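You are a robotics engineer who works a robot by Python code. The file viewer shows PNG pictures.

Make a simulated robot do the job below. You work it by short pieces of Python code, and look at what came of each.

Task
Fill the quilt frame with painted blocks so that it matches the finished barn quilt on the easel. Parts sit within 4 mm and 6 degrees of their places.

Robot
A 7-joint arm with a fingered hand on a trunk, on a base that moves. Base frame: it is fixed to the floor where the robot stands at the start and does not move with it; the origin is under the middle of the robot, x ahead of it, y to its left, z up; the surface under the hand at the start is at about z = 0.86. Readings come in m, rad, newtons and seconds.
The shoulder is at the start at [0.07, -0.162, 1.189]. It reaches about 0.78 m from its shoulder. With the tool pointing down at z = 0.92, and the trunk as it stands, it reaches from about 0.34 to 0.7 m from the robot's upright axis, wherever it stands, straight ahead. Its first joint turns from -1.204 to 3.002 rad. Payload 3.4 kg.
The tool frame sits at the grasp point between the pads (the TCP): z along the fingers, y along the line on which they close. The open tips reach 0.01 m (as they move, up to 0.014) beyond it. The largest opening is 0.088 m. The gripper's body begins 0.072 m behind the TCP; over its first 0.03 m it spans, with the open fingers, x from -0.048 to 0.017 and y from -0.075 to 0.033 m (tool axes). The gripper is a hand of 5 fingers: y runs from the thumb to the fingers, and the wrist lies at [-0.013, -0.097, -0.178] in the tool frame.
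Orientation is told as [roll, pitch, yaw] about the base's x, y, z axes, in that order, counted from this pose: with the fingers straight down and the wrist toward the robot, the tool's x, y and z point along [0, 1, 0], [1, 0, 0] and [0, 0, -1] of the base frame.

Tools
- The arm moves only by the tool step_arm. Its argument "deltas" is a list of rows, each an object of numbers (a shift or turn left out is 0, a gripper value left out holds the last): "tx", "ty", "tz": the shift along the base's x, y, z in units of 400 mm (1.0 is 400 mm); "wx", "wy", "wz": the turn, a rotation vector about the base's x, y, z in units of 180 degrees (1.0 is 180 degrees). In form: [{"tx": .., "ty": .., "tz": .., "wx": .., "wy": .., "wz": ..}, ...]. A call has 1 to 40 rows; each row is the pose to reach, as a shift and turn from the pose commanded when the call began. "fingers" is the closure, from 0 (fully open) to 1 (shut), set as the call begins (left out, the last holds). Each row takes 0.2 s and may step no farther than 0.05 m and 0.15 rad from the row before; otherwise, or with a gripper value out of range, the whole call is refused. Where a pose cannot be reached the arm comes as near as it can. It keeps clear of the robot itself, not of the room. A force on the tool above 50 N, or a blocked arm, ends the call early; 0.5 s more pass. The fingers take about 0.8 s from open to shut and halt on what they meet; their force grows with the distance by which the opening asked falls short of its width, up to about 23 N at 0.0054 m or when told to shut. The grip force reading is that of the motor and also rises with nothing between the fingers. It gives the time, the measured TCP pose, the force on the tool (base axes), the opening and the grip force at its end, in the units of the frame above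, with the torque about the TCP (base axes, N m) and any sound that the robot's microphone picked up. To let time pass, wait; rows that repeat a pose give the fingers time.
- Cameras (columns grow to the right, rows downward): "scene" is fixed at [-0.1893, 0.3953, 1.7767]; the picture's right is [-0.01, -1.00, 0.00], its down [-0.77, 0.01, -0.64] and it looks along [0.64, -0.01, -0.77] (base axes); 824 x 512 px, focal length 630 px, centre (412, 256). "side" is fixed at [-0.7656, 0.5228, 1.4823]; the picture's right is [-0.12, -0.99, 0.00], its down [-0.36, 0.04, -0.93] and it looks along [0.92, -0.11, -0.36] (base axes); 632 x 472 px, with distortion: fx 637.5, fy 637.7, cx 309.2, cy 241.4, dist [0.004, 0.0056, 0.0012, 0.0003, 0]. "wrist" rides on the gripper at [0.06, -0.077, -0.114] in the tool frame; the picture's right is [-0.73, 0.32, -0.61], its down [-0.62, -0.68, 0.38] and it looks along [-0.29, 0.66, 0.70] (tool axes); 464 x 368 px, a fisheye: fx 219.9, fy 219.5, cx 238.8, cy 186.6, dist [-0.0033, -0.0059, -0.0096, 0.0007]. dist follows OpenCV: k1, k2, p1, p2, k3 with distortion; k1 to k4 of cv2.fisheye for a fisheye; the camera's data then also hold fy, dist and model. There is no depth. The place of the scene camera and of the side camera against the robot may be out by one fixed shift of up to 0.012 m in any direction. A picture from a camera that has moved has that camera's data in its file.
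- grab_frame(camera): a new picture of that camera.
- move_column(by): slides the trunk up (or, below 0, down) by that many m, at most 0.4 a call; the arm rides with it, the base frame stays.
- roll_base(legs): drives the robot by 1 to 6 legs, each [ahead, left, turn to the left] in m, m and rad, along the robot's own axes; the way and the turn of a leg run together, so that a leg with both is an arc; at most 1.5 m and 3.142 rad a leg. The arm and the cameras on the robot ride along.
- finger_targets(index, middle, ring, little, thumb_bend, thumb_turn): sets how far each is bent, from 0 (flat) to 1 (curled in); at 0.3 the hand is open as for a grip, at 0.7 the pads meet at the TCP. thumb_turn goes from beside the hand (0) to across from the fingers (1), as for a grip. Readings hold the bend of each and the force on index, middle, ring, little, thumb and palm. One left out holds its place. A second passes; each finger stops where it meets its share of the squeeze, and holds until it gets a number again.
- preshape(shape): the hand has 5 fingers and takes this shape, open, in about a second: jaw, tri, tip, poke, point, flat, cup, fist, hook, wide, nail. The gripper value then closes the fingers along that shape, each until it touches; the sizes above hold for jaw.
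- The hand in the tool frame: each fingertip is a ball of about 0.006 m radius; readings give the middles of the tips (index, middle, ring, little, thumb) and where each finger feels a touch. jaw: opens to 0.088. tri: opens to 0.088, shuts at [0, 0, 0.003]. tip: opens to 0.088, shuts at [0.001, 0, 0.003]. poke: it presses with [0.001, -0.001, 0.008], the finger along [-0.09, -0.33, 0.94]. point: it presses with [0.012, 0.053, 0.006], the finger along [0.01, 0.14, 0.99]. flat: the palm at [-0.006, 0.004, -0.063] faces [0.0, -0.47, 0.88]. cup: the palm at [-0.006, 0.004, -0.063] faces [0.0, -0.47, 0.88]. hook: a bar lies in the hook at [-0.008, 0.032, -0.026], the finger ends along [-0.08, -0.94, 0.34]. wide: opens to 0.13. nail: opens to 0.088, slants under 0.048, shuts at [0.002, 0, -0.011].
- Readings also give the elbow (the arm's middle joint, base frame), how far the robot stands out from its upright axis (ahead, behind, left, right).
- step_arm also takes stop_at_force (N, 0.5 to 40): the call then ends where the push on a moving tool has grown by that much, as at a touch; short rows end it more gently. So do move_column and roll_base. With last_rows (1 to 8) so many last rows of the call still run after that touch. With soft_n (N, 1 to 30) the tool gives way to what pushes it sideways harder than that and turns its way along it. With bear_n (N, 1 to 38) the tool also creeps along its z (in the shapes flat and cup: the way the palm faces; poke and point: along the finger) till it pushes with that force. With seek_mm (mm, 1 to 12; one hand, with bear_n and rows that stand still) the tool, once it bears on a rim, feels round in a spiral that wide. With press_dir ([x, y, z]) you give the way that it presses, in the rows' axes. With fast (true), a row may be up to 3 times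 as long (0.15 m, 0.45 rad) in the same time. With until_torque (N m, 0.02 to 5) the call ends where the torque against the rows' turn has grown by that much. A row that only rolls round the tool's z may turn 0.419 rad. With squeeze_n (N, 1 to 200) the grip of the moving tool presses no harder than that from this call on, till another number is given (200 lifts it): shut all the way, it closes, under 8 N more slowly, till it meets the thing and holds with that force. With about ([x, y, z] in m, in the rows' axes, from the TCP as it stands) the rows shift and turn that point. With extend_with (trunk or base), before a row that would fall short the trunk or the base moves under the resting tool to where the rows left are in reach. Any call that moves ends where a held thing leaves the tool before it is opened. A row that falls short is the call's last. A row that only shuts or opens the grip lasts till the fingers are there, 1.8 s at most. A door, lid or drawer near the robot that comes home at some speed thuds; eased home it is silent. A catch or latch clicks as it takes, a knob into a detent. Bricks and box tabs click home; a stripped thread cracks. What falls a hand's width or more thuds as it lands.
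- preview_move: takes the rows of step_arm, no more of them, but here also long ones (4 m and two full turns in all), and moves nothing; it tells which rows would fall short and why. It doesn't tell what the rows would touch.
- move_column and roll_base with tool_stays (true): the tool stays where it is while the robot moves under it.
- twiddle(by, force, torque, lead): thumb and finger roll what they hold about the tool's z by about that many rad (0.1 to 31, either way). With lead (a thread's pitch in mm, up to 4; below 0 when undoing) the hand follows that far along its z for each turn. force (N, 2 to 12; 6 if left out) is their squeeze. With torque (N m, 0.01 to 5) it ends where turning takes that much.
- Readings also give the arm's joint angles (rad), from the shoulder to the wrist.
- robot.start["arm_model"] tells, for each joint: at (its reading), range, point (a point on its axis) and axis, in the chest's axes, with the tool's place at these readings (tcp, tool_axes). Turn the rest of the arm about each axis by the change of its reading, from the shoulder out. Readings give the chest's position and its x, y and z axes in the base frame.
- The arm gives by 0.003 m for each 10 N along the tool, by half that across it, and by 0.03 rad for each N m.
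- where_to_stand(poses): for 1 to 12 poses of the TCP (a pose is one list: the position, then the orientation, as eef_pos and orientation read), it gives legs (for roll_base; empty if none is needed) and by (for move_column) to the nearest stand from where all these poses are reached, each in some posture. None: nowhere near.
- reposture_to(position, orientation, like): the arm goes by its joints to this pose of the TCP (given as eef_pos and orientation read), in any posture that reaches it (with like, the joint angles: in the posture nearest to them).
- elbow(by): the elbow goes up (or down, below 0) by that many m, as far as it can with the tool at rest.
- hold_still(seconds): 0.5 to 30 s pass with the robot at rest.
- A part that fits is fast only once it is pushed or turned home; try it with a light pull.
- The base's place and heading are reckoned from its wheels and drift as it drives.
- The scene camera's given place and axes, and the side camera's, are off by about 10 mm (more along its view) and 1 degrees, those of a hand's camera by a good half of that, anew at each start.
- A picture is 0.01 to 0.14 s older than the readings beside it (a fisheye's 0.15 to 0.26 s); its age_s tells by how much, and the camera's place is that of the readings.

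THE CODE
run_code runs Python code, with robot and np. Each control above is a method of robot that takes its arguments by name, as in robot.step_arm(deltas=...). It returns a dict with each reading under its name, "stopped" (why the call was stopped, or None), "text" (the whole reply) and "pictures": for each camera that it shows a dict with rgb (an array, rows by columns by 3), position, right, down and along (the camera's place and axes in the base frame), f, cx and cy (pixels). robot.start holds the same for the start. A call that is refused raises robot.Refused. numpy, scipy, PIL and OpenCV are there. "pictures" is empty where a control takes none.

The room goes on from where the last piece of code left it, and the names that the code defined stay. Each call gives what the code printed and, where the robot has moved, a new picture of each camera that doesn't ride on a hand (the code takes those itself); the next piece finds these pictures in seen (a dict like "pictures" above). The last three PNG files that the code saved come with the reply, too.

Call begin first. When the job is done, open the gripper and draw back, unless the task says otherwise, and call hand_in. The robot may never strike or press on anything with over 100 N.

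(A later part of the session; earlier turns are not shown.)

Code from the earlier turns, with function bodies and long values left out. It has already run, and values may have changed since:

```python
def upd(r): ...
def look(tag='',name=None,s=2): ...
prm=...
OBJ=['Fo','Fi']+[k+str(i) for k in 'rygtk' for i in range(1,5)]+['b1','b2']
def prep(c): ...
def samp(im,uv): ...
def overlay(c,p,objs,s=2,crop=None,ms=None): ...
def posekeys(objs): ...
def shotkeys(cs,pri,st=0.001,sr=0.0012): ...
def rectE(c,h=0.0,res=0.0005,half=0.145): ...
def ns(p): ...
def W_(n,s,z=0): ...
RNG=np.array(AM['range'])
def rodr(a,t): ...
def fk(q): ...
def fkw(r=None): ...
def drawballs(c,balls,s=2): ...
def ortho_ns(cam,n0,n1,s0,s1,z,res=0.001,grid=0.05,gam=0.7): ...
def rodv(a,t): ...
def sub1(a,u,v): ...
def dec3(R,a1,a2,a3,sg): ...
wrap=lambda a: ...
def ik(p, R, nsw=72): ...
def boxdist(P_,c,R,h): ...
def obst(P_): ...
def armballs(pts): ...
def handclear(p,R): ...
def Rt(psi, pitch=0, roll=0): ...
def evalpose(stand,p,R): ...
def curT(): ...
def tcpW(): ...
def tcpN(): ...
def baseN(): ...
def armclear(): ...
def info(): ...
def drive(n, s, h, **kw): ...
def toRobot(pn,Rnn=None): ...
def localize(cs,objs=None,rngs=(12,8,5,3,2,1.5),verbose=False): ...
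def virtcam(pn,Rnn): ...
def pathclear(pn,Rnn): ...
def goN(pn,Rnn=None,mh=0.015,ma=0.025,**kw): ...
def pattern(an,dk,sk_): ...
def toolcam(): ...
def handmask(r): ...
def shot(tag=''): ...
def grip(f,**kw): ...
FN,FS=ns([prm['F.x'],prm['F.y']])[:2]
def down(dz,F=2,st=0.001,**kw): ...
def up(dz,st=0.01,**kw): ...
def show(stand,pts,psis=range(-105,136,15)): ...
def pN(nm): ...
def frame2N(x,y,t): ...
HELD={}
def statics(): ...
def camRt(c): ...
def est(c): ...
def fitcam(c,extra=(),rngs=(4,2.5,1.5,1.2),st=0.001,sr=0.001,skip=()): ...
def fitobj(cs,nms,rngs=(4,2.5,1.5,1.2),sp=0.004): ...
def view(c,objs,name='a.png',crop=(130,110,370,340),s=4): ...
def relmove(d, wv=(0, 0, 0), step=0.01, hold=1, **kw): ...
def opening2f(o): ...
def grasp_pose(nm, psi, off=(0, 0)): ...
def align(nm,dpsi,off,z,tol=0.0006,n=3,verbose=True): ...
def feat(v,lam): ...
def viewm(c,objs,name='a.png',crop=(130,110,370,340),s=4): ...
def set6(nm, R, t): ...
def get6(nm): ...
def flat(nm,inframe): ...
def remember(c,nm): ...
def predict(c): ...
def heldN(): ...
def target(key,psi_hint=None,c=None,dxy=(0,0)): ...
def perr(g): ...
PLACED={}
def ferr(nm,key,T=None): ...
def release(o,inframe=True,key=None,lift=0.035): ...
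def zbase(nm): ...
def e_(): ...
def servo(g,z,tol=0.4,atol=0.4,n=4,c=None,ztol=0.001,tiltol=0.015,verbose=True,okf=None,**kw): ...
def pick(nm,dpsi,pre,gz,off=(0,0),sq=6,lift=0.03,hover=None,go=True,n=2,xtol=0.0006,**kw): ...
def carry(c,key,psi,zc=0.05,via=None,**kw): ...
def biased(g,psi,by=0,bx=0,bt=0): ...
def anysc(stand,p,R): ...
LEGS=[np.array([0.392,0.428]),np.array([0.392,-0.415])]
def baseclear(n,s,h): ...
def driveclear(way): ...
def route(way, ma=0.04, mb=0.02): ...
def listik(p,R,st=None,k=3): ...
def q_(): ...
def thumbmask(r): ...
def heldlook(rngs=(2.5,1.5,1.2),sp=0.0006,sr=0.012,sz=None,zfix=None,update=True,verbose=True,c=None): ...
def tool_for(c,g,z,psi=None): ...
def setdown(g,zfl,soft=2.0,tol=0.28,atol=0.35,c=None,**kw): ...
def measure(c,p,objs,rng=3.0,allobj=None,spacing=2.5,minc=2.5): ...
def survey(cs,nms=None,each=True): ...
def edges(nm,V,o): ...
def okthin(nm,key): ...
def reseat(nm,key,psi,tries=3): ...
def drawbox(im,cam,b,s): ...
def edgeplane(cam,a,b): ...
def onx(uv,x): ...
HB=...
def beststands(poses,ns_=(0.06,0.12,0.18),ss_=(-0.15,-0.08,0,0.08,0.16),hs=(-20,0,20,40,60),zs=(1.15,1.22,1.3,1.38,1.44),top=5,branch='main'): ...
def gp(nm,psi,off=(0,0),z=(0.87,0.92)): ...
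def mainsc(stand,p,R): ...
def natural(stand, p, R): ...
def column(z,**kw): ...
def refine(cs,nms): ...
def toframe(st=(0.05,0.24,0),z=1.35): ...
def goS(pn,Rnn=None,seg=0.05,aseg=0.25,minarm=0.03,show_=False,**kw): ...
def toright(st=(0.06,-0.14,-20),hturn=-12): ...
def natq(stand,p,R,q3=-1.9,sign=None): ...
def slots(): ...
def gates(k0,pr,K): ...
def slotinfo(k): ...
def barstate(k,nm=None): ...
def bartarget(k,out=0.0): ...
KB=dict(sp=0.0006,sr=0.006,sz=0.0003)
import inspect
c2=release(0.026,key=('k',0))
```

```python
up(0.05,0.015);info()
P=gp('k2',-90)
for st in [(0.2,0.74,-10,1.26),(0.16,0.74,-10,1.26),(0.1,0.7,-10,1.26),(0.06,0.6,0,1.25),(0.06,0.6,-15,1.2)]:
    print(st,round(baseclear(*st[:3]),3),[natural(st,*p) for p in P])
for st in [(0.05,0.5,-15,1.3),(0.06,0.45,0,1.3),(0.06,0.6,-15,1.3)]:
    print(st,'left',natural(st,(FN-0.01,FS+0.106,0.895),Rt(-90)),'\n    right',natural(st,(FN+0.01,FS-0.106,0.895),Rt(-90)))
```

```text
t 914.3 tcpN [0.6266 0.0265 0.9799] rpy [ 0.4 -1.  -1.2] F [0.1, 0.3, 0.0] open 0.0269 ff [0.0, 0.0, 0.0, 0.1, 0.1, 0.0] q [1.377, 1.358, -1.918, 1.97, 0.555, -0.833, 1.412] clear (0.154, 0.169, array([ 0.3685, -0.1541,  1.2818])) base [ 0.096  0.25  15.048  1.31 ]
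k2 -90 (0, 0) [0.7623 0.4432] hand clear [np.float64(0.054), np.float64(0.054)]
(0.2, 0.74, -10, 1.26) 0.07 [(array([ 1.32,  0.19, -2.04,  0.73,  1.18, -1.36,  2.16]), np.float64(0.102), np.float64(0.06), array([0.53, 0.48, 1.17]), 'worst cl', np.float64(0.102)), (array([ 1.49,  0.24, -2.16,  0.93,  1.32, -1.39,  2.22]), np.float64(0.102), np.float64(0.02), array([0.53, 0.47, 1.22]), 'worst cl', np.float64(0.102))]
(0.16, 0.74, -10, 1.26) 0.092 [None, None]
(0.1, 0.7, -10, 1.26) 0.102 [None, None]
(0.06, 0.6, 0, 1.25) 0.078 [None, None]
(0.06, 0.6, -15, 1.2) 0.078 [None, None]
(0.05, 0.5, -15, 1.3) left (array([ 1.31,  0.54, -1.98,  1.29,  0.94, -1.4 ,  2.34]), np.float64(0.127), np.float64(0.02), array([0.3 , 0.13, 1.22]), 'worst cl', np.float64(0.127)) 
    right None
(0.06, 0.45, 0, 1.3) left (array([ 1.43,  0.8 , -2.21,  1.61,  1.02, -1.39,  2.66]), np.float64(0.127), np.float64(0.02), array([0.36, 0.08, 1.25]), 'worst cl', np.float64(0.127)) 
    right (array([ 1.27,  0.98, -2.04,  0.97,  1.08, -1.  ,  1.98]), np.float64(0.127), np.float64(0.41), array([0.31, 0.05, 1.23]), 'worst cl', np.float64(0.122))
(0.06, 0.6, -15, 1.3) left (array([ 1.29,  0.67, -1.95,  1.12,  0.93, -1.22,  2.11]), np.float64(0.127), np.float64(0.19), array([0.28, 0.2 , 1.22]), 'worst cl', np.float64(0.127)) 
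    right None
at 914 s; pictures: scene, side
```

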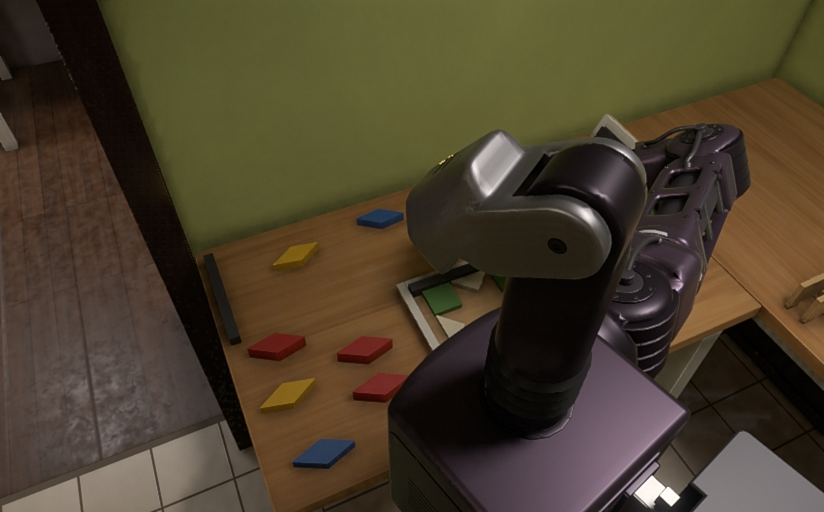

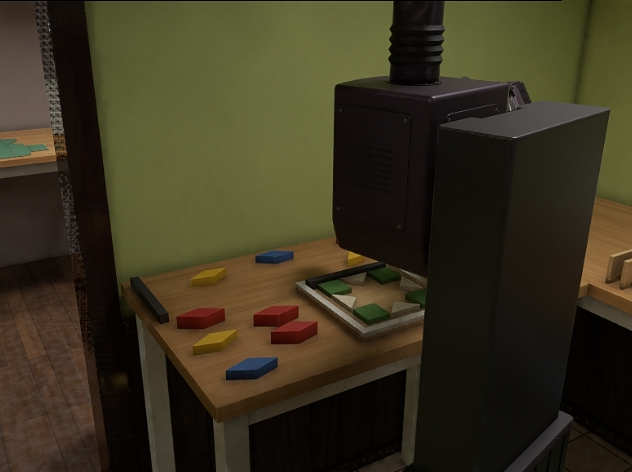

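```python
res=[]
for n in(0.18,0.22,0.26,0.3):
  for s in(0.74,0.78,0.82):
    for h in(-30,-20,-10,0):
      for z in(1.22,1.28,1.34):
        if baseclear(n,s,h)<0.03: continue
        a=[natural((n,s,h,z),*p) for p in P]
        if all(x is not None for x in a): res.append((min(x[2] for x in a),(n,s,h,z),a[0][0],a[1][0],round(baseclear(n,s,h),3)))
res.sort(key=lambda t:-t[0])
for r_ in res[:14]: print(r_)
print(LEGS,RNG)
```

```text
(np.float64(0.16), (0.22, 0.82, 0, 1.34), array([ 1.14,  0.49, -2.04,  0.65,  1.16, -1.1 ,  2.13]), array([ 1.25,  0.63, -1.97,  0.94,  1.06, -1.25,  2.2 ]), np.float64(0.133))
(np.float64(0.12), (0.18, 0.82, 0, 1.28), array([ 1.24,  0.44, -2.02,  0.54,  1.24, -1.18,  1.97]), array([ 1.39,  0.56, -2.04,  0.82,  1.21, -1.29,  2.05]), np.float64(0.15))
(np.float64(0.11), (0.22, 0.78, 0, 1.34), array([ 1.15,  0.46, -2.02,  0.75,  1.11, -1.18,  2.24]), array([ 1.29,  0.57, -2.03,  1.01,  1.1 , -1.3 ,  2.3 ]), np.float64(0.097))
(np.float64(0.1), (0.26, 0.82, -10, 1.34), array([ 1.15,  0.39, -1.99,  0.8 ,  1.01, -1.19,  2.21]), array([ 1.27,  0.5 , -1.98,  1.05,  1.  , -1.31,  2.25]), np.float64(0.12))
(np.float64(0.1), (0.26, 0.82, 0, 1.34), array([ 1.15,  0.66, -1.98,  1.02,  0.99, -1.2 ,  2.33]), array([ 1.26,  0.77, -1.98,  1.23,  0.98, -1.31,  2.34]), np.float64(0.12))
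(np.float64(0.09), (0.3, 0.82, -30, 1.34), array([ 1.11, -0.02, -1.99,  0.56,  0.95, -1.17,  2.05]), array([ 1.24,  0.11, -1.97,  0.89,  0.95, -1.33,  2.14]), np.float64(0.111))
(np.float64(0.08), (0.22, 0.82, -10, 1.28), array([ 1.27,  0.35, -1.98,  0.73,  1.1 , -1.25,  2.07]), array([ 1.41,  0.43, -2.04,  0.95,  1.15, -1.34,  2.13]), np.float64(0.133))
(np.float64(0.08), (0.26, 0.78, -20, 1.34), array([ 1.12,  0.03, -2.03,  0.52,  1.06, -1.19,  2.1 ]), array([ 1.27,  0.17, -2.02,  0.87,  1.05, -1.33,  2.21]), np.float64(0.082))
(np.float64(0.08), (0.26, 0.82, -30, 1.28), array([ 1.2 , -0.13, -1.97,  0.38,  1.06, -1.21,  1.88]), array([ 1.37,  0.01, -2.01,  0.74,  1.12, -1.34,  2.01]), np.float64(0.12))
(np.float64(0.06), (0.26, 0.78, -10, 1.34), array([ 1.15,  0.36, -1.96,  0.88,  0.97, -1.27,  2.29]), array([ 1.29,  0.44, -2.02,  1.11,  1.03, -1.36,  2.35]), np.float64(0.082))
(np.float64(0.06), (0.26, 0.78, 0, 1.34), array([ 1.14,  0.62, -1.95,  1.08,  0.96, -1.28,  2.4 ]), array([ 1.3 ,  0.7 , -2.03,  1.28,  1.02, -1.36,  2.44]), np.float64(0.082))
(np.float64(0.05), (0.18, 0.78, 0, 1.28), array([ 1.26,  0.42, -2.  ,  0.67,  1.19, -1.25,  2.09]), array([ 1.39,  0.53, -1.99,  0.9 ,  1.16, -1.37,  2.14]), np.float64(0.115))
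(np.float64(0.05), (0.26, 0.74, 0, 1.22), array([ 1.64,  0.62, -2.34,  1.5 ,  1.26, -1.37,  2.59]), array([ 1.83,  0.61, -2.46,  1.6 ,  1.38, -1.36,  2.57]), np.float64(0.044))
(np.float64(0.05), (0.3, 0.78, 0, 1.34), array([ 1.13,  0.73, -1.95,  1.32,  0.88, -1.34,  2.53]), array([ 1.35,  0.78, -2.14,  1.49,  1.  , -1.36,  2.59]), np.float64(0.072))
[array([0.392, 0.428]), array([ 0.392, -0.415])] [[-1.1519  2.9671]
 [-0.4014  2.5656]
 [-2.5656  2.5656]
 [ 0.0349  2.5133]
 [-2.8623  2.8623]
 [-1.4137  1.4137]
 [-3.002   3.002 ]]
at 914 s; pictures: none, as the robot has not moved
```

```python
goS((0.56,0.06,1.03),Rt(0))
route([(0.05,0.5,15),(0.05,0.5,0),(0.05,0.82,0)])
c=look('loc',name='a.png');info()
```

```text
[ 1.43  1.47 -1.86  2.34  0.58 -1.1   1.45] (0.162, 0.224, array([ 0.3411, -0.17  ,  1.2925]))
route clearance 0.162 0.032 tcp z 1.032
t 923.5 tcpN [0.4446 0.5109 1.0306] rpy [  0.2   0.1 -15.7] F [-0.3, 0.0, -0.4] open 0.0269 ff [0.1, 0.0, 0.0, 0.0, 0.0, 0.0] q [1.426, 1.463, -1.854, 2.335, 0.583, -1.11, 1.445] clear (0.505, 0.407, array([0.1744, 0.3462, 1.2932])) base [ 0.055  0.819 -0.536  1.311]
at 923 s; pictures: scene, side, a.png
```

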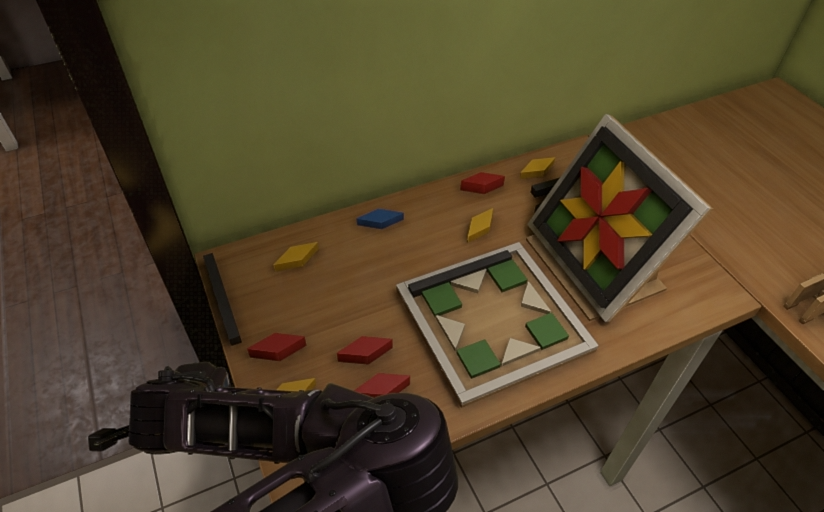

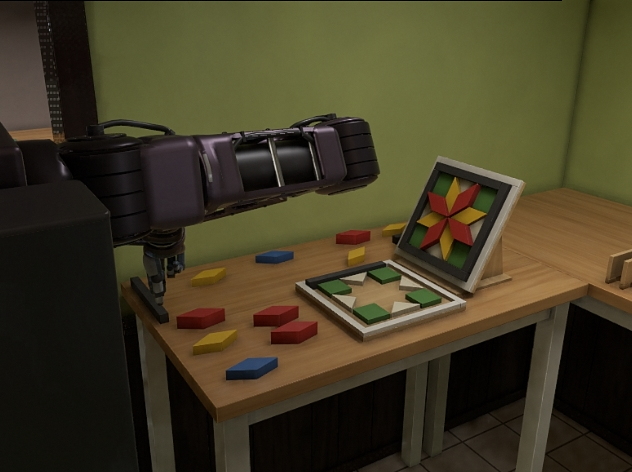

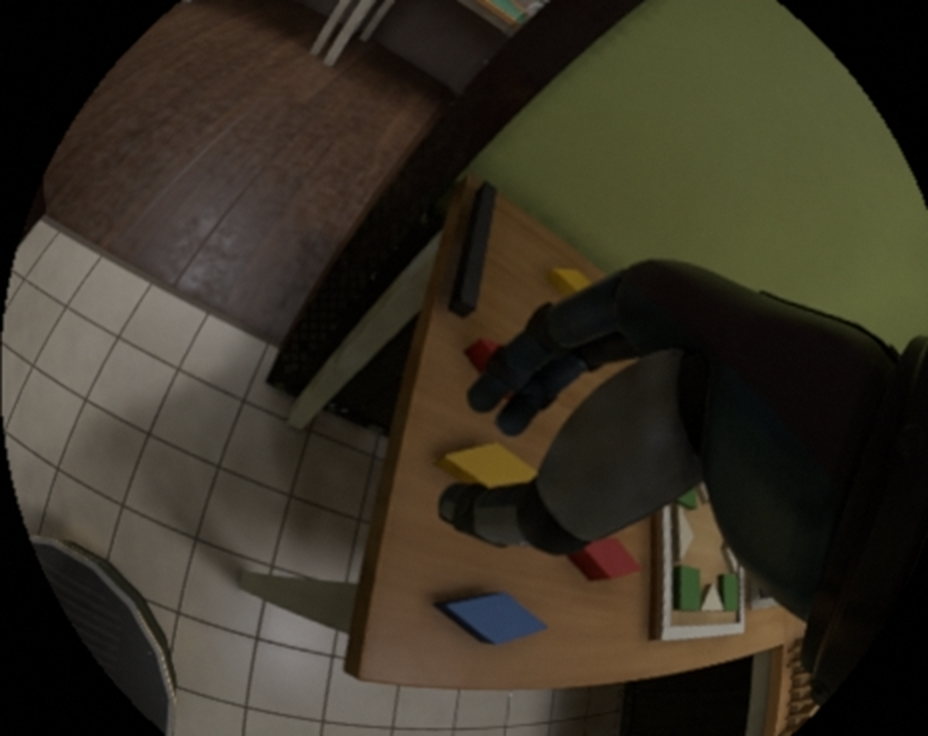

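```python
localize([c],objs=statics())
route([(0.22,0.82,0)]);column(1.33)
c=look('loc');localize([c],objs=statics());info()
goS((0.68,0.43,0.99),Rt(-55),show_=True)
c=look('loc2',name='a.png');localize([c],objs=statics());info()
```

```text
stand 41 [np.float64(0.0048), np.float64(0.0114), np.float64(0.0339)] med 0.27 n 297 inl 0.81
route clearance 0.239 0.133 tcp z 1.031
stand 42 [np.float64(0.0037), np.float64(0.0143), np.float64(0.0322)] med 0.235 n 463 inl 0.86
t 927.2 tcpN [0.6133 0.5183 1.0486] rpy [  0.1   0.1 -15.3] F [-0.1, -0.8, 0.8] open 0.0269 ff [0.0, 0.0, 0.0, 0.0, 0.1, 0.1] q [1.464, 1.463, -1.887, 2.339, 0.588, -1.11, 1.445] clear (0.335, 0.238, array([0.3456, 0.3516, 1.3114])) base [ 0.218  0.817 -0.124  1.328]
   [ 1.42  1.39 -1.88  2.2   0.57 -1.18  1.63] (0.308, 0.217, array([0.3671, 0.3568, 1.3056]))
   [ 1.37  1.3  -1.86  2.04  0.6  -1.23  1.78] (0.276, 0.198, array([0.3909, 0.3649, 1.2976]))
   [ 1.33  1.21 -1.83  1.84  0.66 -1.27  1.91] (0.238, 0.179, array([0.4167, 0.3767, 1.2869]))
stand 42 [np.float64(0.0035), np.float64(0.0141), np.float64(0.0349)] med 0.259 n 453 inl 0.89
t 931.4 tcpN [0.6796 0.4311 0.9897] rpy [ -0.   -0.1 -55. ] F [-0.2, 0.4, 0.0] open 0.0269 ff [0.0, 0.0, 0.1, 0.0, 0.0, 0.0] q [1.33, 1.208, -1.833, 1.836, 0.66, -1.267, 1.909] clear (0.239, 0.181, array([0.4157, 0.3763, 1.2872])) base [0.215 0.816 0.032 1.328]
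at 931 s; pictures: scene, side, a.png
```

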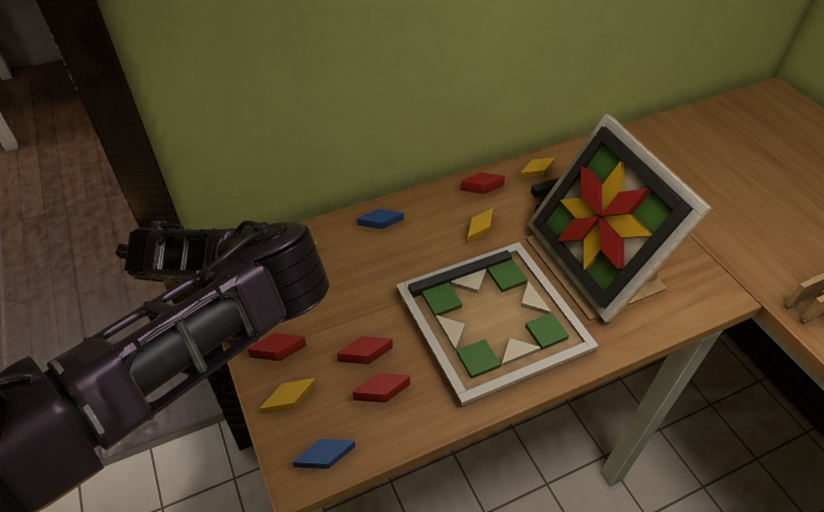

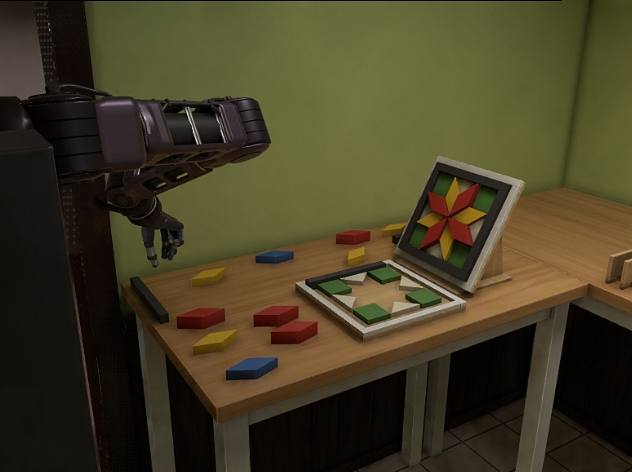

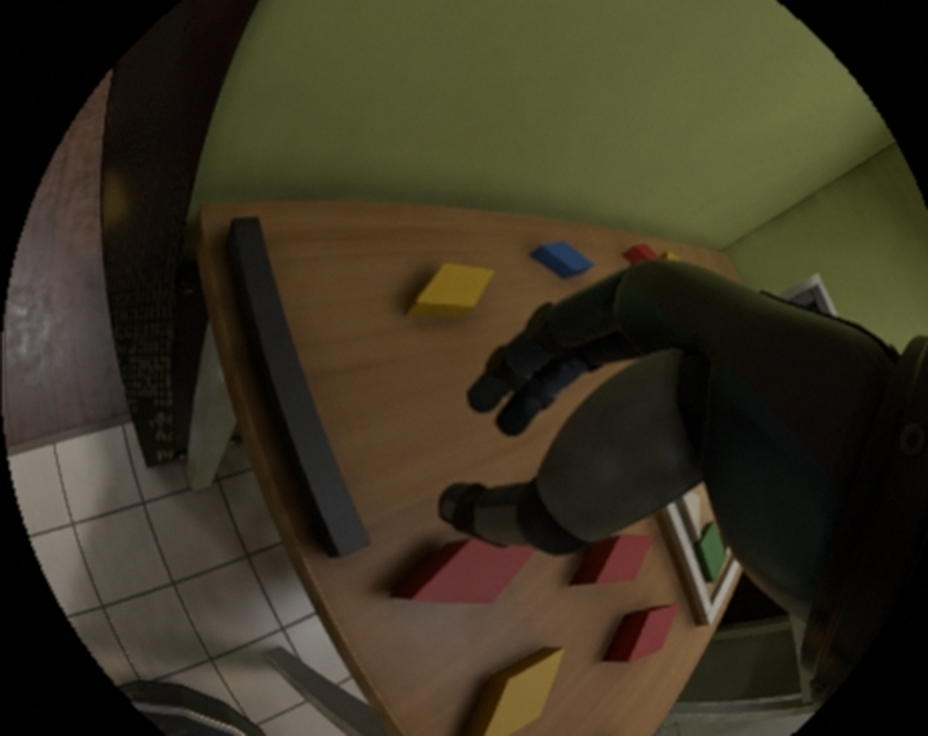

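```python
c0=c
goS((0.745,0.443,0.935),Rt(-90),show_=True)
c=look('loc3',name='a.png');refine([c0,c],['k2']);info()
view(c,['k2','y2','r1'],crop=(40,40,440,368),s=2)
```

```text
[ 1.29  1.06 -1.8   1.66  0.74 -1.36  2.04] (0.198, 0.149, array([0.4536, 0.4002, 1.2712]))
   [ 1.31  0.91 -1.88  1.45  0.85 -1.37  2.19] (0.164, 0.112, array([0.4871, 0.429 , 1.2657]))
   [ 1.31  0.73 -1.94  1.16  1.02 -1.35  2.26] (0.119, 0.07, array([0.5229, 0.4677, 1.2545]))
refine 0.17 {'k2': [0.1, 3.0, -0.0]}
t 935.5 tcpN [0.7464 0.4457 0.9355] rpy [ -0.    0.1 -89.7] F [0.0, -0.7, -0.7] open 0.0269 ff [0.1, 0.1, 0.1, 0.0, 0.1, 0.1] q [1.307, 0.73, -1.939, 1.155, 1.014, -1.353, 2.264] clear (0.12, 0.07, array([0.5229, 0.47  , 1.2545])) base [0.214 0.817 0.207 1.33 ]
at 936 s; pictures: scene, side, a.png
```

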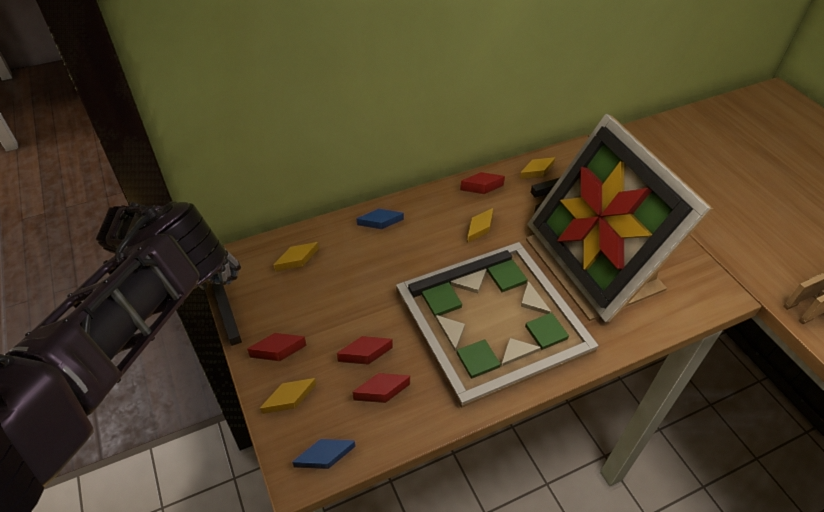

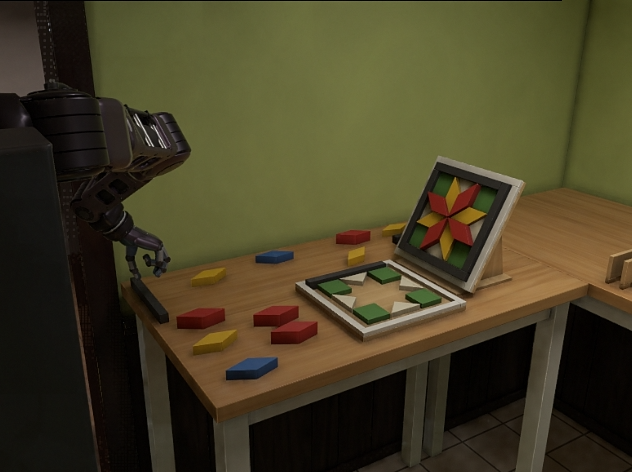

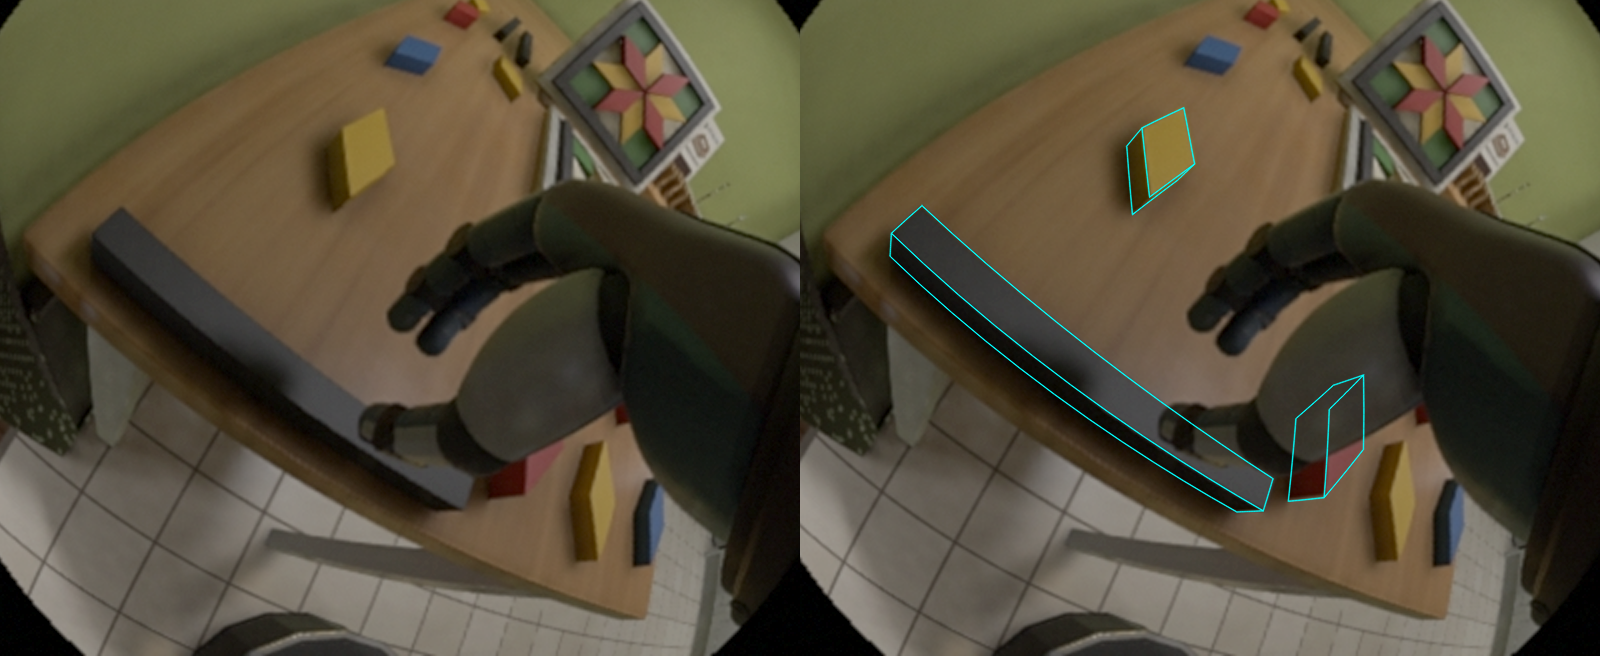

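```python
c=pick('k2',-90,0.036,0.0200,sq=8,lift=0.03);info()
view(c,['k2'],crop=(40,40,440,368),s=2)
```

```text
aligned [0.6 0.2 0.2] [ 0.2 -0.2 -0.1]
  at grasp 0 [0.5 0.2 0.4] ff [0.0, 0.0, 0.1, 0.0, 0.0, 0.0]
  closed 0.0145 [3.9, 3.9, 0.0, 0.1, 7.6, 0.1] moved [-0.8  0.8  0.5] 109 0.14 touch [[0.0066, 0.0082, 0.0026], [-0.0071, 0.0086, 0.0029], None, None, [-0.0002, -0.0111, 0.0025]]
held k2 cam 255 0.2 obj 143 0.14 slip(tool) [ 0.  -0.2 -0.2] [ 0.5 -0.1 -0. ] in tool [ 0.5 -0.9 20.3] pose [0.7623 0.4468 0.1885] z 0.8871 tilt [0.4 0.1] ff [3.9, 3.7, 0.1, 0.0, 7.5, 0.0] open 0.0145
t 947.7 tcpN [0.7625 0.4433 0.9088] rpy [ -0.2  -0.1 -90.4] F [-0.5, -0.5, 0.2] open 0.0145 ff [3.9, 3.7, 0.1, 0.0, 7.5, 0.0] q [1.265, 0.613, -1.997, 0.93, 1.089, -1.255, 2.203] clear (0.102, 0.053, array([0.5383, 0.5012, 1.236 ])) base [0.214 0.817 0.207 1.329]
at 948 s; pictures: scene, side, a.png
```

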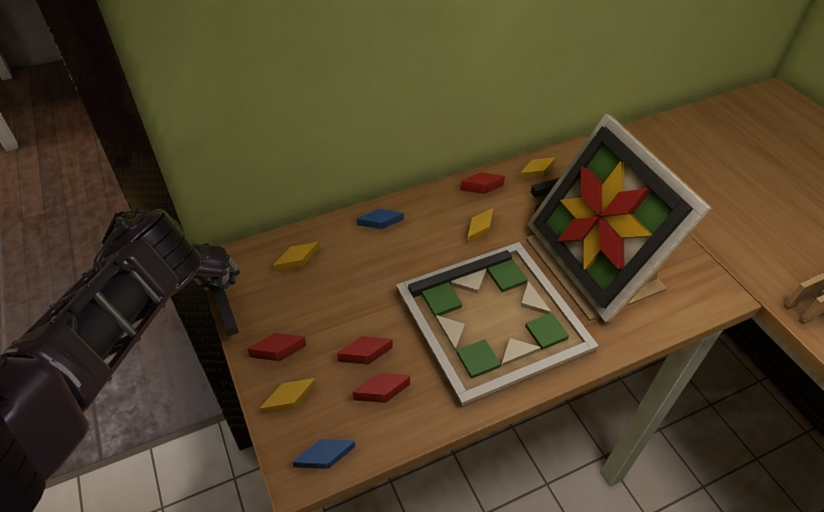

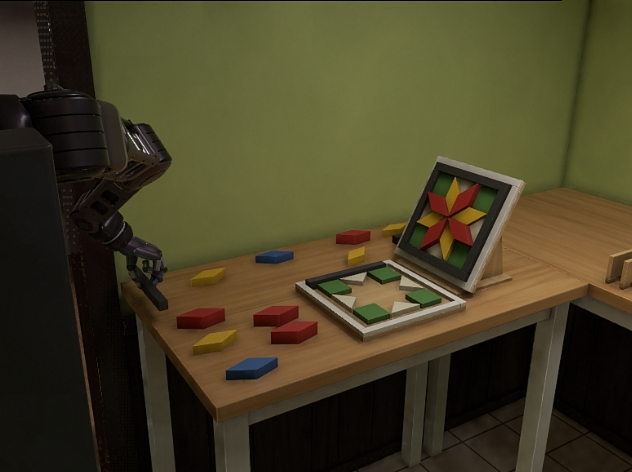

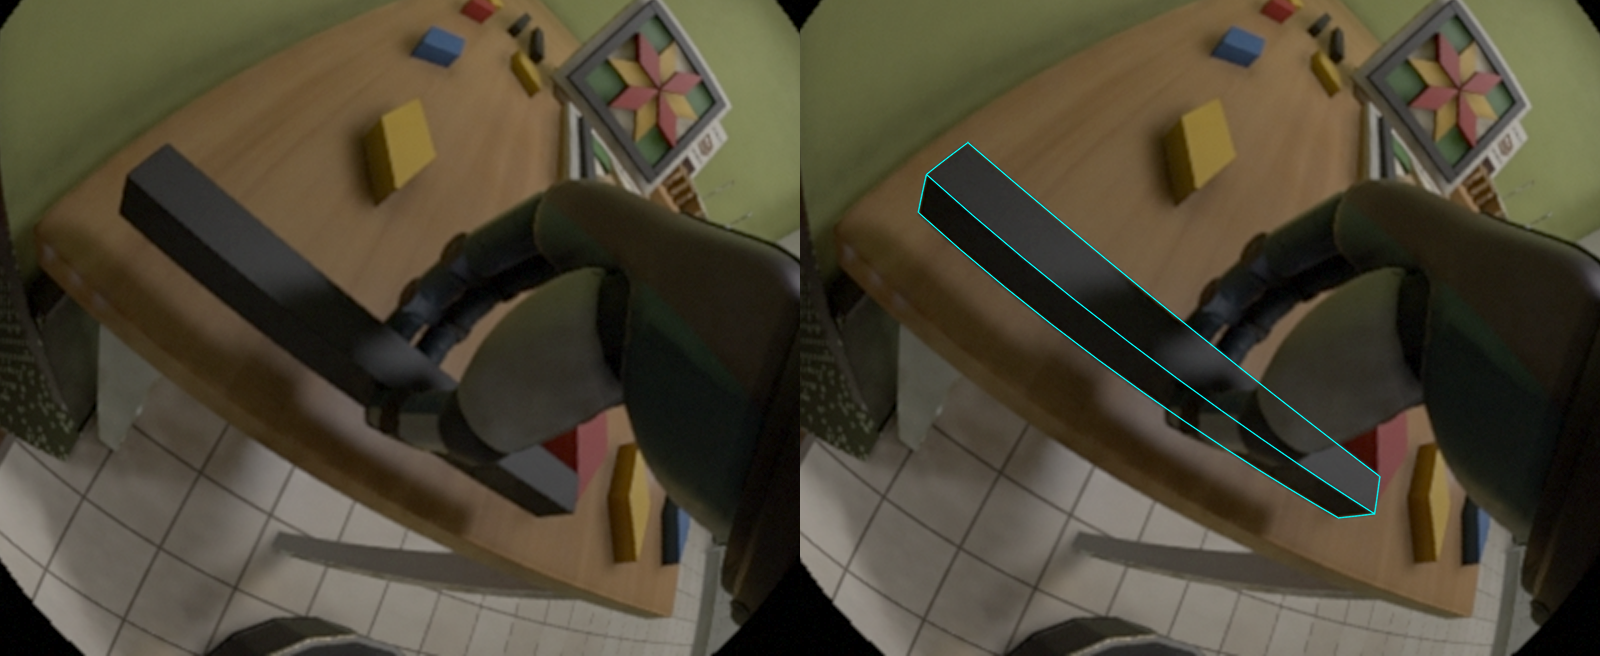

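```python
def searchnat(P,ns,ss,hs,zs,top=6,mb=0.025):
    res=[]
    for n in ns:
      for s in ss:
        for h in hs:
          if baseclear(n,s,h)<mb: continue
          for z in zs:
            a=[natural((n,s,h,z),*p) for p in P]
            if all(x is not None for x in a): res.append((min(min(x[2],x[1]*6,abs(x[0][5])-0.15) for x in a),(n,s,h,z),a[0][0],round(min(x[1] for x in a),3),round(baseclear(n,s,h),3)))
    res.sort(key=lambda t:-t[0])
    for r_ in res[:top]: print(r_)
PL=[((FN-0.01,FS+0.106,z),Rt(-90)) for z in(0.893,0.95)]
PR=[((FN+0.01,FS-0.106,z),Rt(-90)) for z in(0.893,0.95)]
searchnat(PL,(0.05,0.09),(0.55,0.62,0.68,0.74),(-15,0,15),(1.3,1.36,1.42));print()
searchnat(PR,(0.05,0.075),(0.38,0.45,0.52),(-15,0,15),(1.3,1.36,1.42))
```

```text
(np.float64(0.55), (0.09, 0.68, 15, 1.36), array([ 0.86,  1.28, -1.95,  1.01,  1.06, -0.72,  2.18]), np.float64(0.125), np.float64(0.096))
(np.float64(0.53), (0.05, 0.62, 15, 1.42), array([ 0.81,  0.98, -2.  ,  0.72,  1.19, -0.71,  2.19]), np.float64(0.125), np.float64(0.096))
(np.float64(0.53), (0.05, 0.68, 15, 1.36), array([ 0.88,  1.15, -1.94,  0.76,  1.25, -0.71,  1.97]), np.float64(0.125), np.float64(0.128))
(np.float64(0.51), (0.09, 0.62, 15, 1.42), array([ 0.81,  1.1 , -2.04,  0.98,  1.  , -0.72,  2.43]), np.float64(0.125), np.float64(0.061))
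(np.float64(0.48), (0.05, 0.74, 15, 1.3), array([ 0.99,  1.22, -2.04,  0.61,  1.53, -0.69,  1.6 ]), np.float64(0.125), np.float64(0.166))
(np.float64(0.44), (0.05, 0.68, 0, 1.36), array([ 1.06,  0.81, -2.05,  0.58,  1.27, -0.79,  1.84]), np.float64(0.125), np.float64(0.128))

(np.float64(0.52), (0.075, 0.52, 15, 1.3), array([ 1.03,  1.27, -2.04,  0.73,  1.4 , -0.71,  1.72]), np.float64(0.125), np.float64(0.038))
(np.float64(0.51), (0.075, 0.45, 15, 1.36), array([ 0.93,  1.19, -1.98,  0.91,  1.14, -0.76,  2.11]), np.float64(0.125), np.float64(0.03))
(np.float64(0.49), (0.05, 0.38, 15, 1.42), array([ 0.84,  0.93, -1.96,  0.73,  1.16, -0.78,  2.2 ]), np.float64(0.125), np.float64(0.056))
(np.float64(0.47), (0.05, 0.45, 15, 1.36), array([ 0.93,  1.1 , -1.99,  0.73,  1.28, -0.75,  1.97]), np.float64(0.125), np.float64(0.055))
(np.float64(0.46), (0.075, 0.38, 15, 1.42), array([ 0.83,  1.02, -1.95,  0.91,  1.03, -0.81,  2.35]), np.float64(0.125), np.float64(0.031))
(np.float64(0.42), (0.05, 0.45, 0, 1.36), array([ 1.05,  0.72, -2.04,  0.48,  1.3 , -0.82,  1.8 ]), np.float64(0.125), np.float64(0.055))
at 948 s; pictures: none, as the robot has not moved
```

```python
goS((0.735,0.38,0.965),Rt(-82),show_=True);column(1.36)
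route([(0.07,0.817,0),(0.07,0.67,0),(0.07,0.67,10)])
def reloc():
    c=look('loc')
    if HELD: shotkeys([c],{});predict(c)
    localize([c],objs=statics());info();return c
c=reloc()
goS((FN-0.01,FS+0.106,0.95),Rt(-90),show_=True)
c=reloc();c=heldlook(**KB)
view(c,list(PLACED)+['k2'],crop=(40,40,440,368),s=2)
```

```text
[ 1.37  0.77 -2.05  1.14  1.05 -1.24  2.18] (0.123, 0.074, array([0.5189, 0.4597, 1.2664]))
   [ 1.44  0.91 -2.06  1.26  1.   -1.22  2.09] (0.143, 0.091, array([0.493 , 0.4282, 1.2861]))
route clearance 0.052 0.106 tcp z 0.997
stand 45 [np.float64(0.0059), np.float64(0.0208), np.float64(0.0408)] med 0.15 n 312 inl 0.95
t 956.4 tcpN [0.6608 0.3304 0.9979] rpy [  0.4   0.2 -72.2] F [0.3, 0.9, -0.1] open 0.0131 ff [3.8, 3.8, 0.0, 0.1, 7.5, 0.0] q [1.433, 0.902, -2.066, 1.25, 1.004, -1.206, 2.1] clear (0.235, 0.183, array([0.413 , 0.339 , 1.3203])) base [0.071 0.674 9.879 1.364]
   [ 1.41  1.   -2.07  1.3   0.98 -1.19  2.13] (0.255, 0.203, array([0.3939, 0.3157, 1.3187]))
   [ 1.39  1.09 -2.07  1.34  0.95 -1.17  2.14] (0.277, 0.224, array([0.3741, 0.2961, 1.3197]))
   [ 1.35  1.17 -2.06  1.34  0.94 -1.13  2.16] (0.298, 0.247, array([0.3535, 0.2794, 1.3189]))
   [ 1.32  1.21 -2.09  1.29  0.95 -1.05  2.15] (0.315, 0.265, array([0.3416, 0.2713, 1.3186]))
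   [ 1.28  1.27 -2.09  1.26  0.97 -1.    2.14] (0.336, 0.274, array([0.3248, 0.2608, 1.3184]))
   [ 1.22  1.3  -2.09  1.17  1.02 -0.92  2.11] (0.355, 0.236, array([0.3143, 0.2555, 1.3147]))
stand 45 [np.float64(0.0064), np.float64(0.0189), np.float64(0.0402)] med 0.155 n 747 inl 0.95
t 962.4 tcpN [0.5101 0.1169 0.95  ] rpy [ -0.1   0.2 -90.1] F [0.0, -0.8, 0.2] open 0.0141 ff [4.1, 3.6, 0.1, 0.0, 7.7, 0.0] q [1.218, 1.299, -2.086, 1.173, 1.021, -0.92, 2.107] clear (0.355, 0.234, array([0.3137, 0.2529, 1.3145])) base [0.071 0.673 9.845 1.366]
held k2 cam 725 0.15 obj 130 0.24 slip(tool) [-0.7 -0.2 -0.1] [ 0.4 -0.1  0.7] in tool [-0.2 -1.1 20.2] pose [ 0.5096  0.1217 -0.2289] z 0.9303 tilt [1.3 0.1] ff [4.1, 3.6, 0.0, 0.0, 7.7, 0.0] open 0.0141
at 963 s; pictures: scene, side, a.png
```

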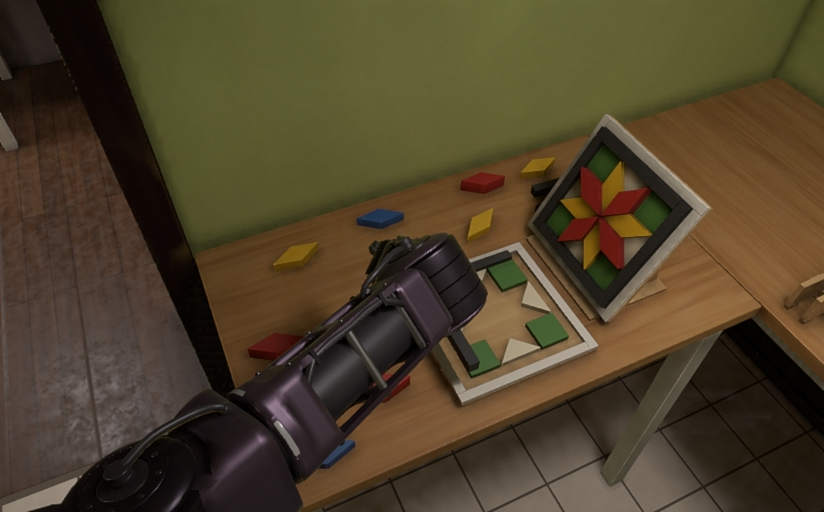

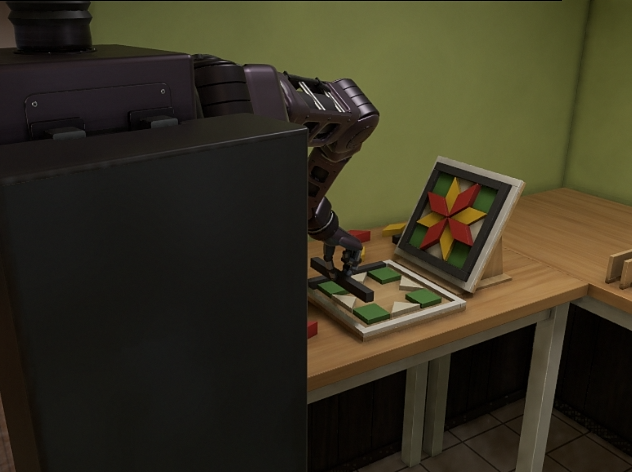

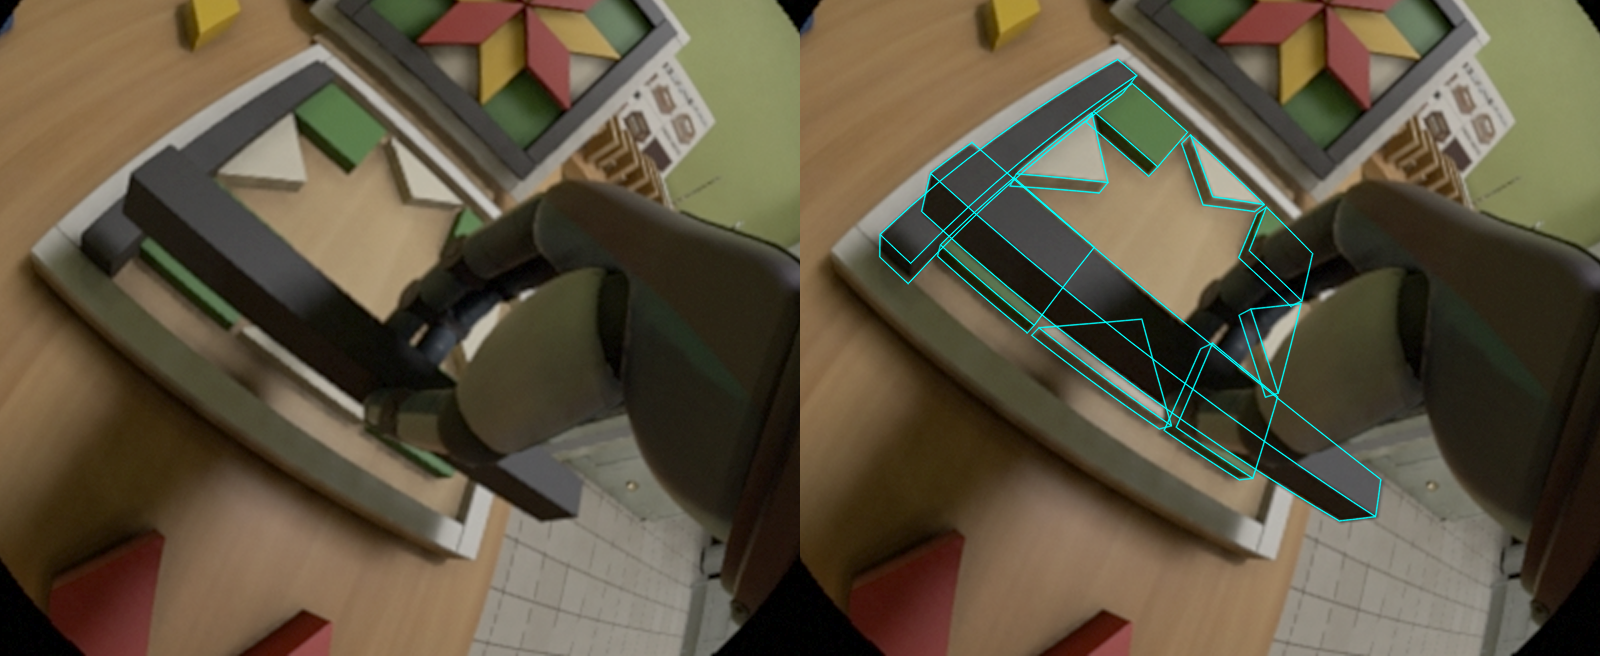

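```python
g=bartarget(1,0.1);print(g,slotinfo(1));slots()
c,e=servo(g,prm['zf']+0.024,tol=0.5,atol=0.3,n=8,tiltol=0.008,**KB);print(barstate(1))
def barok(k,mg=0.05):
    b,eg=barstate(k);return b[:,0].min()>mg and b[:,1].min()>-0.35 and 1.0<eg<2.9
c,e=servo(g,prm['zf']+0.0135,n=14,tiltol=0.008,okf=lambda:barok(1,0.2),**KB);print(barstate(1))
view(c,list(PLACED)+['k2'],crop=(40,40,440,368),s=2)
```

```text
[  0.5089   0.1212 179.9534] (np.float64(0.09660818786851824), np.float64(0.11621655648021628))
slot 0 ['g1 1.64', 't2 1.25', 'g2 1.03']
slot 1 ['g1 0.97', 't1 1.16', 'g4 1.47']
slot 2 ['g3 1.55', 'g4 0.97', 't3 1.43']
slot 3 ['g2 1.45', 'g3 1.26', 't4 1.25']
  servo 3 (0.38 0.14 -0.05|36.1) (-1.79 -0.26 0.40|0.4) (-0.30 0.33 -0.11|-0.6) tilt [0.3 0.3] F [0.46, -0.11, -0.46] in tool [-0.6 -1.4 20.1]
(array([[ 1.12, -0.14, 23.99],
       [ 0.73,  0.25, 22.87]]), np.float64(1.53))
  servo 2 (-0.21 0.49 -0.07|9.9) (0.76 -0.22 -0.07|0.3) tilt [ 0.3 -0.1] F [0.3, 0.3, -0.06] in tool [-0.6 -1.4 20.1]
(array([[ 0.5 ,  0.47, 13.6 ],
       [ 0.23,  0.75, 14.03]]), np.float64(2.6))
at 968 s; pictures: scene, side, a.png
```

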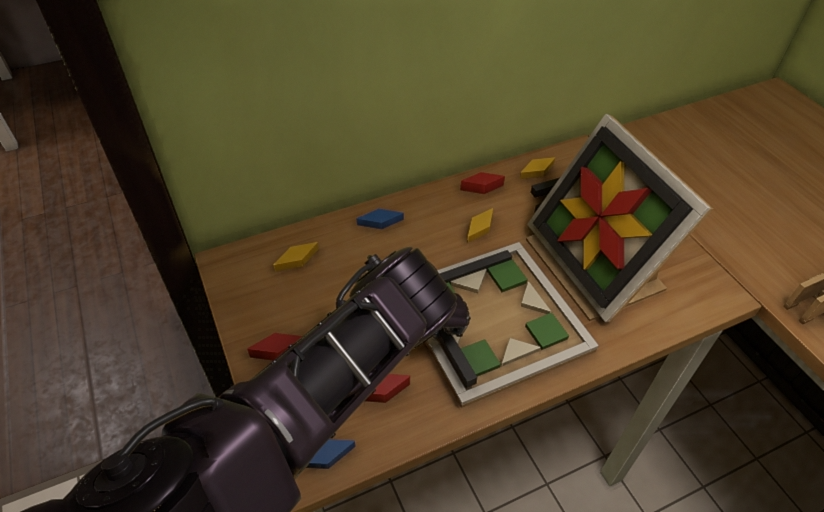

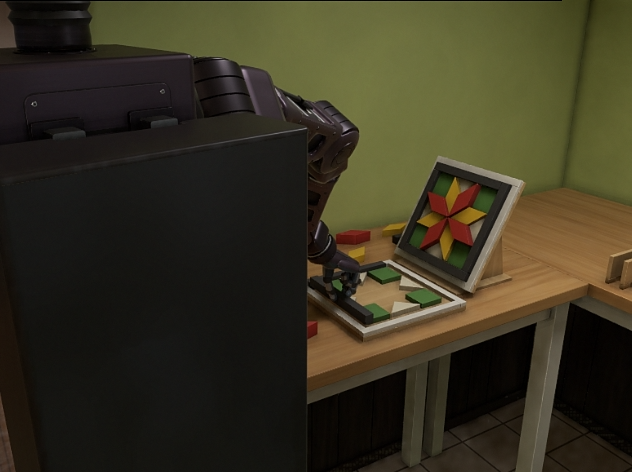

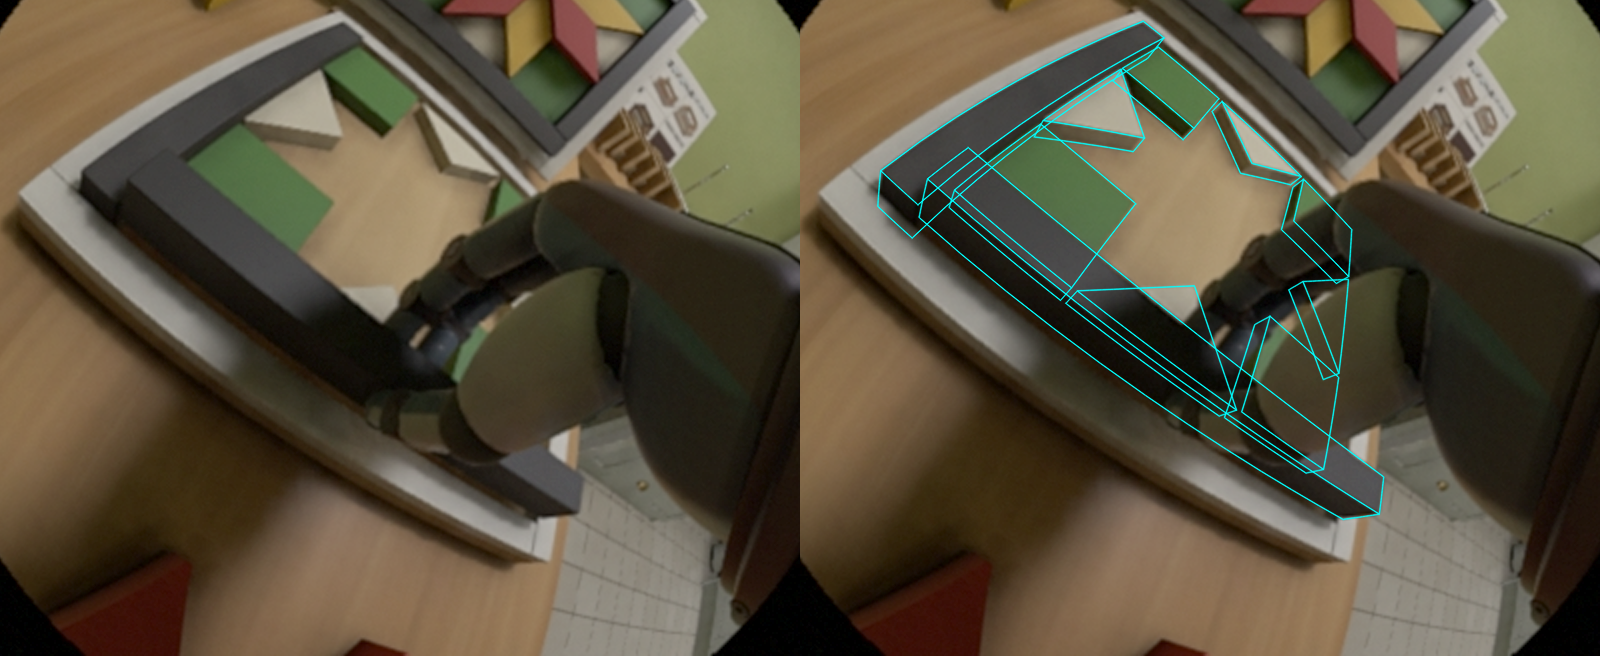

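```python
r=down(0.0105,2.0,0.0015);print(r['stopped'],r['force'])
c=heldlook(**KB);print(barstate(1));info()
```

```text
STOPPED: stopped in row 6: the force on the tool changed by as much as was asked; the commanded pose now lies on the row's line, as far along as the tool got
stopped in row 6: the force on the tool changed by as much as was asked; the commanded pose now lies on the row's line, as far along as the tool got [-0.6, -0.4, -0.3]
held k2 cam 686 0.21 obj 44 0.46 slip(tool) [ 0.1  1.2 -0.1] [0.2 0.2 0.2] in tool [-0.5 -0.3 20. ] pose [ 0.5095  0.1195 -0.3594] z 0.8789 tilt [ 0.5 -0.4] ff [3.9, 3.5, 0.0, 0.0, 7.5, 0.0] open 0.0138
(array([[-0.57,  1.55,  7.66],
       [-1.72,  2.7 ,  9.28]]), np.float64(2.39))
t 970.7 tcpN [0.5094 0.1166 0.8991] rpy [  1.   -1.6 -90.5] F [-0.2, 0.5, -0.6] open 0.0138 ff [3.9, 3.5, 0.0, 0.0, 7.5, 0.0] q [1.033, 1.148, -2.08, 0.976, 1.04, -0.792, 2.208] clear (0.357, 0.221, array([0.3359, 0.2769, 1.2762])) base [0.071 0.673 9.845 1.366]
at 971 s; pictures: scene, side
```

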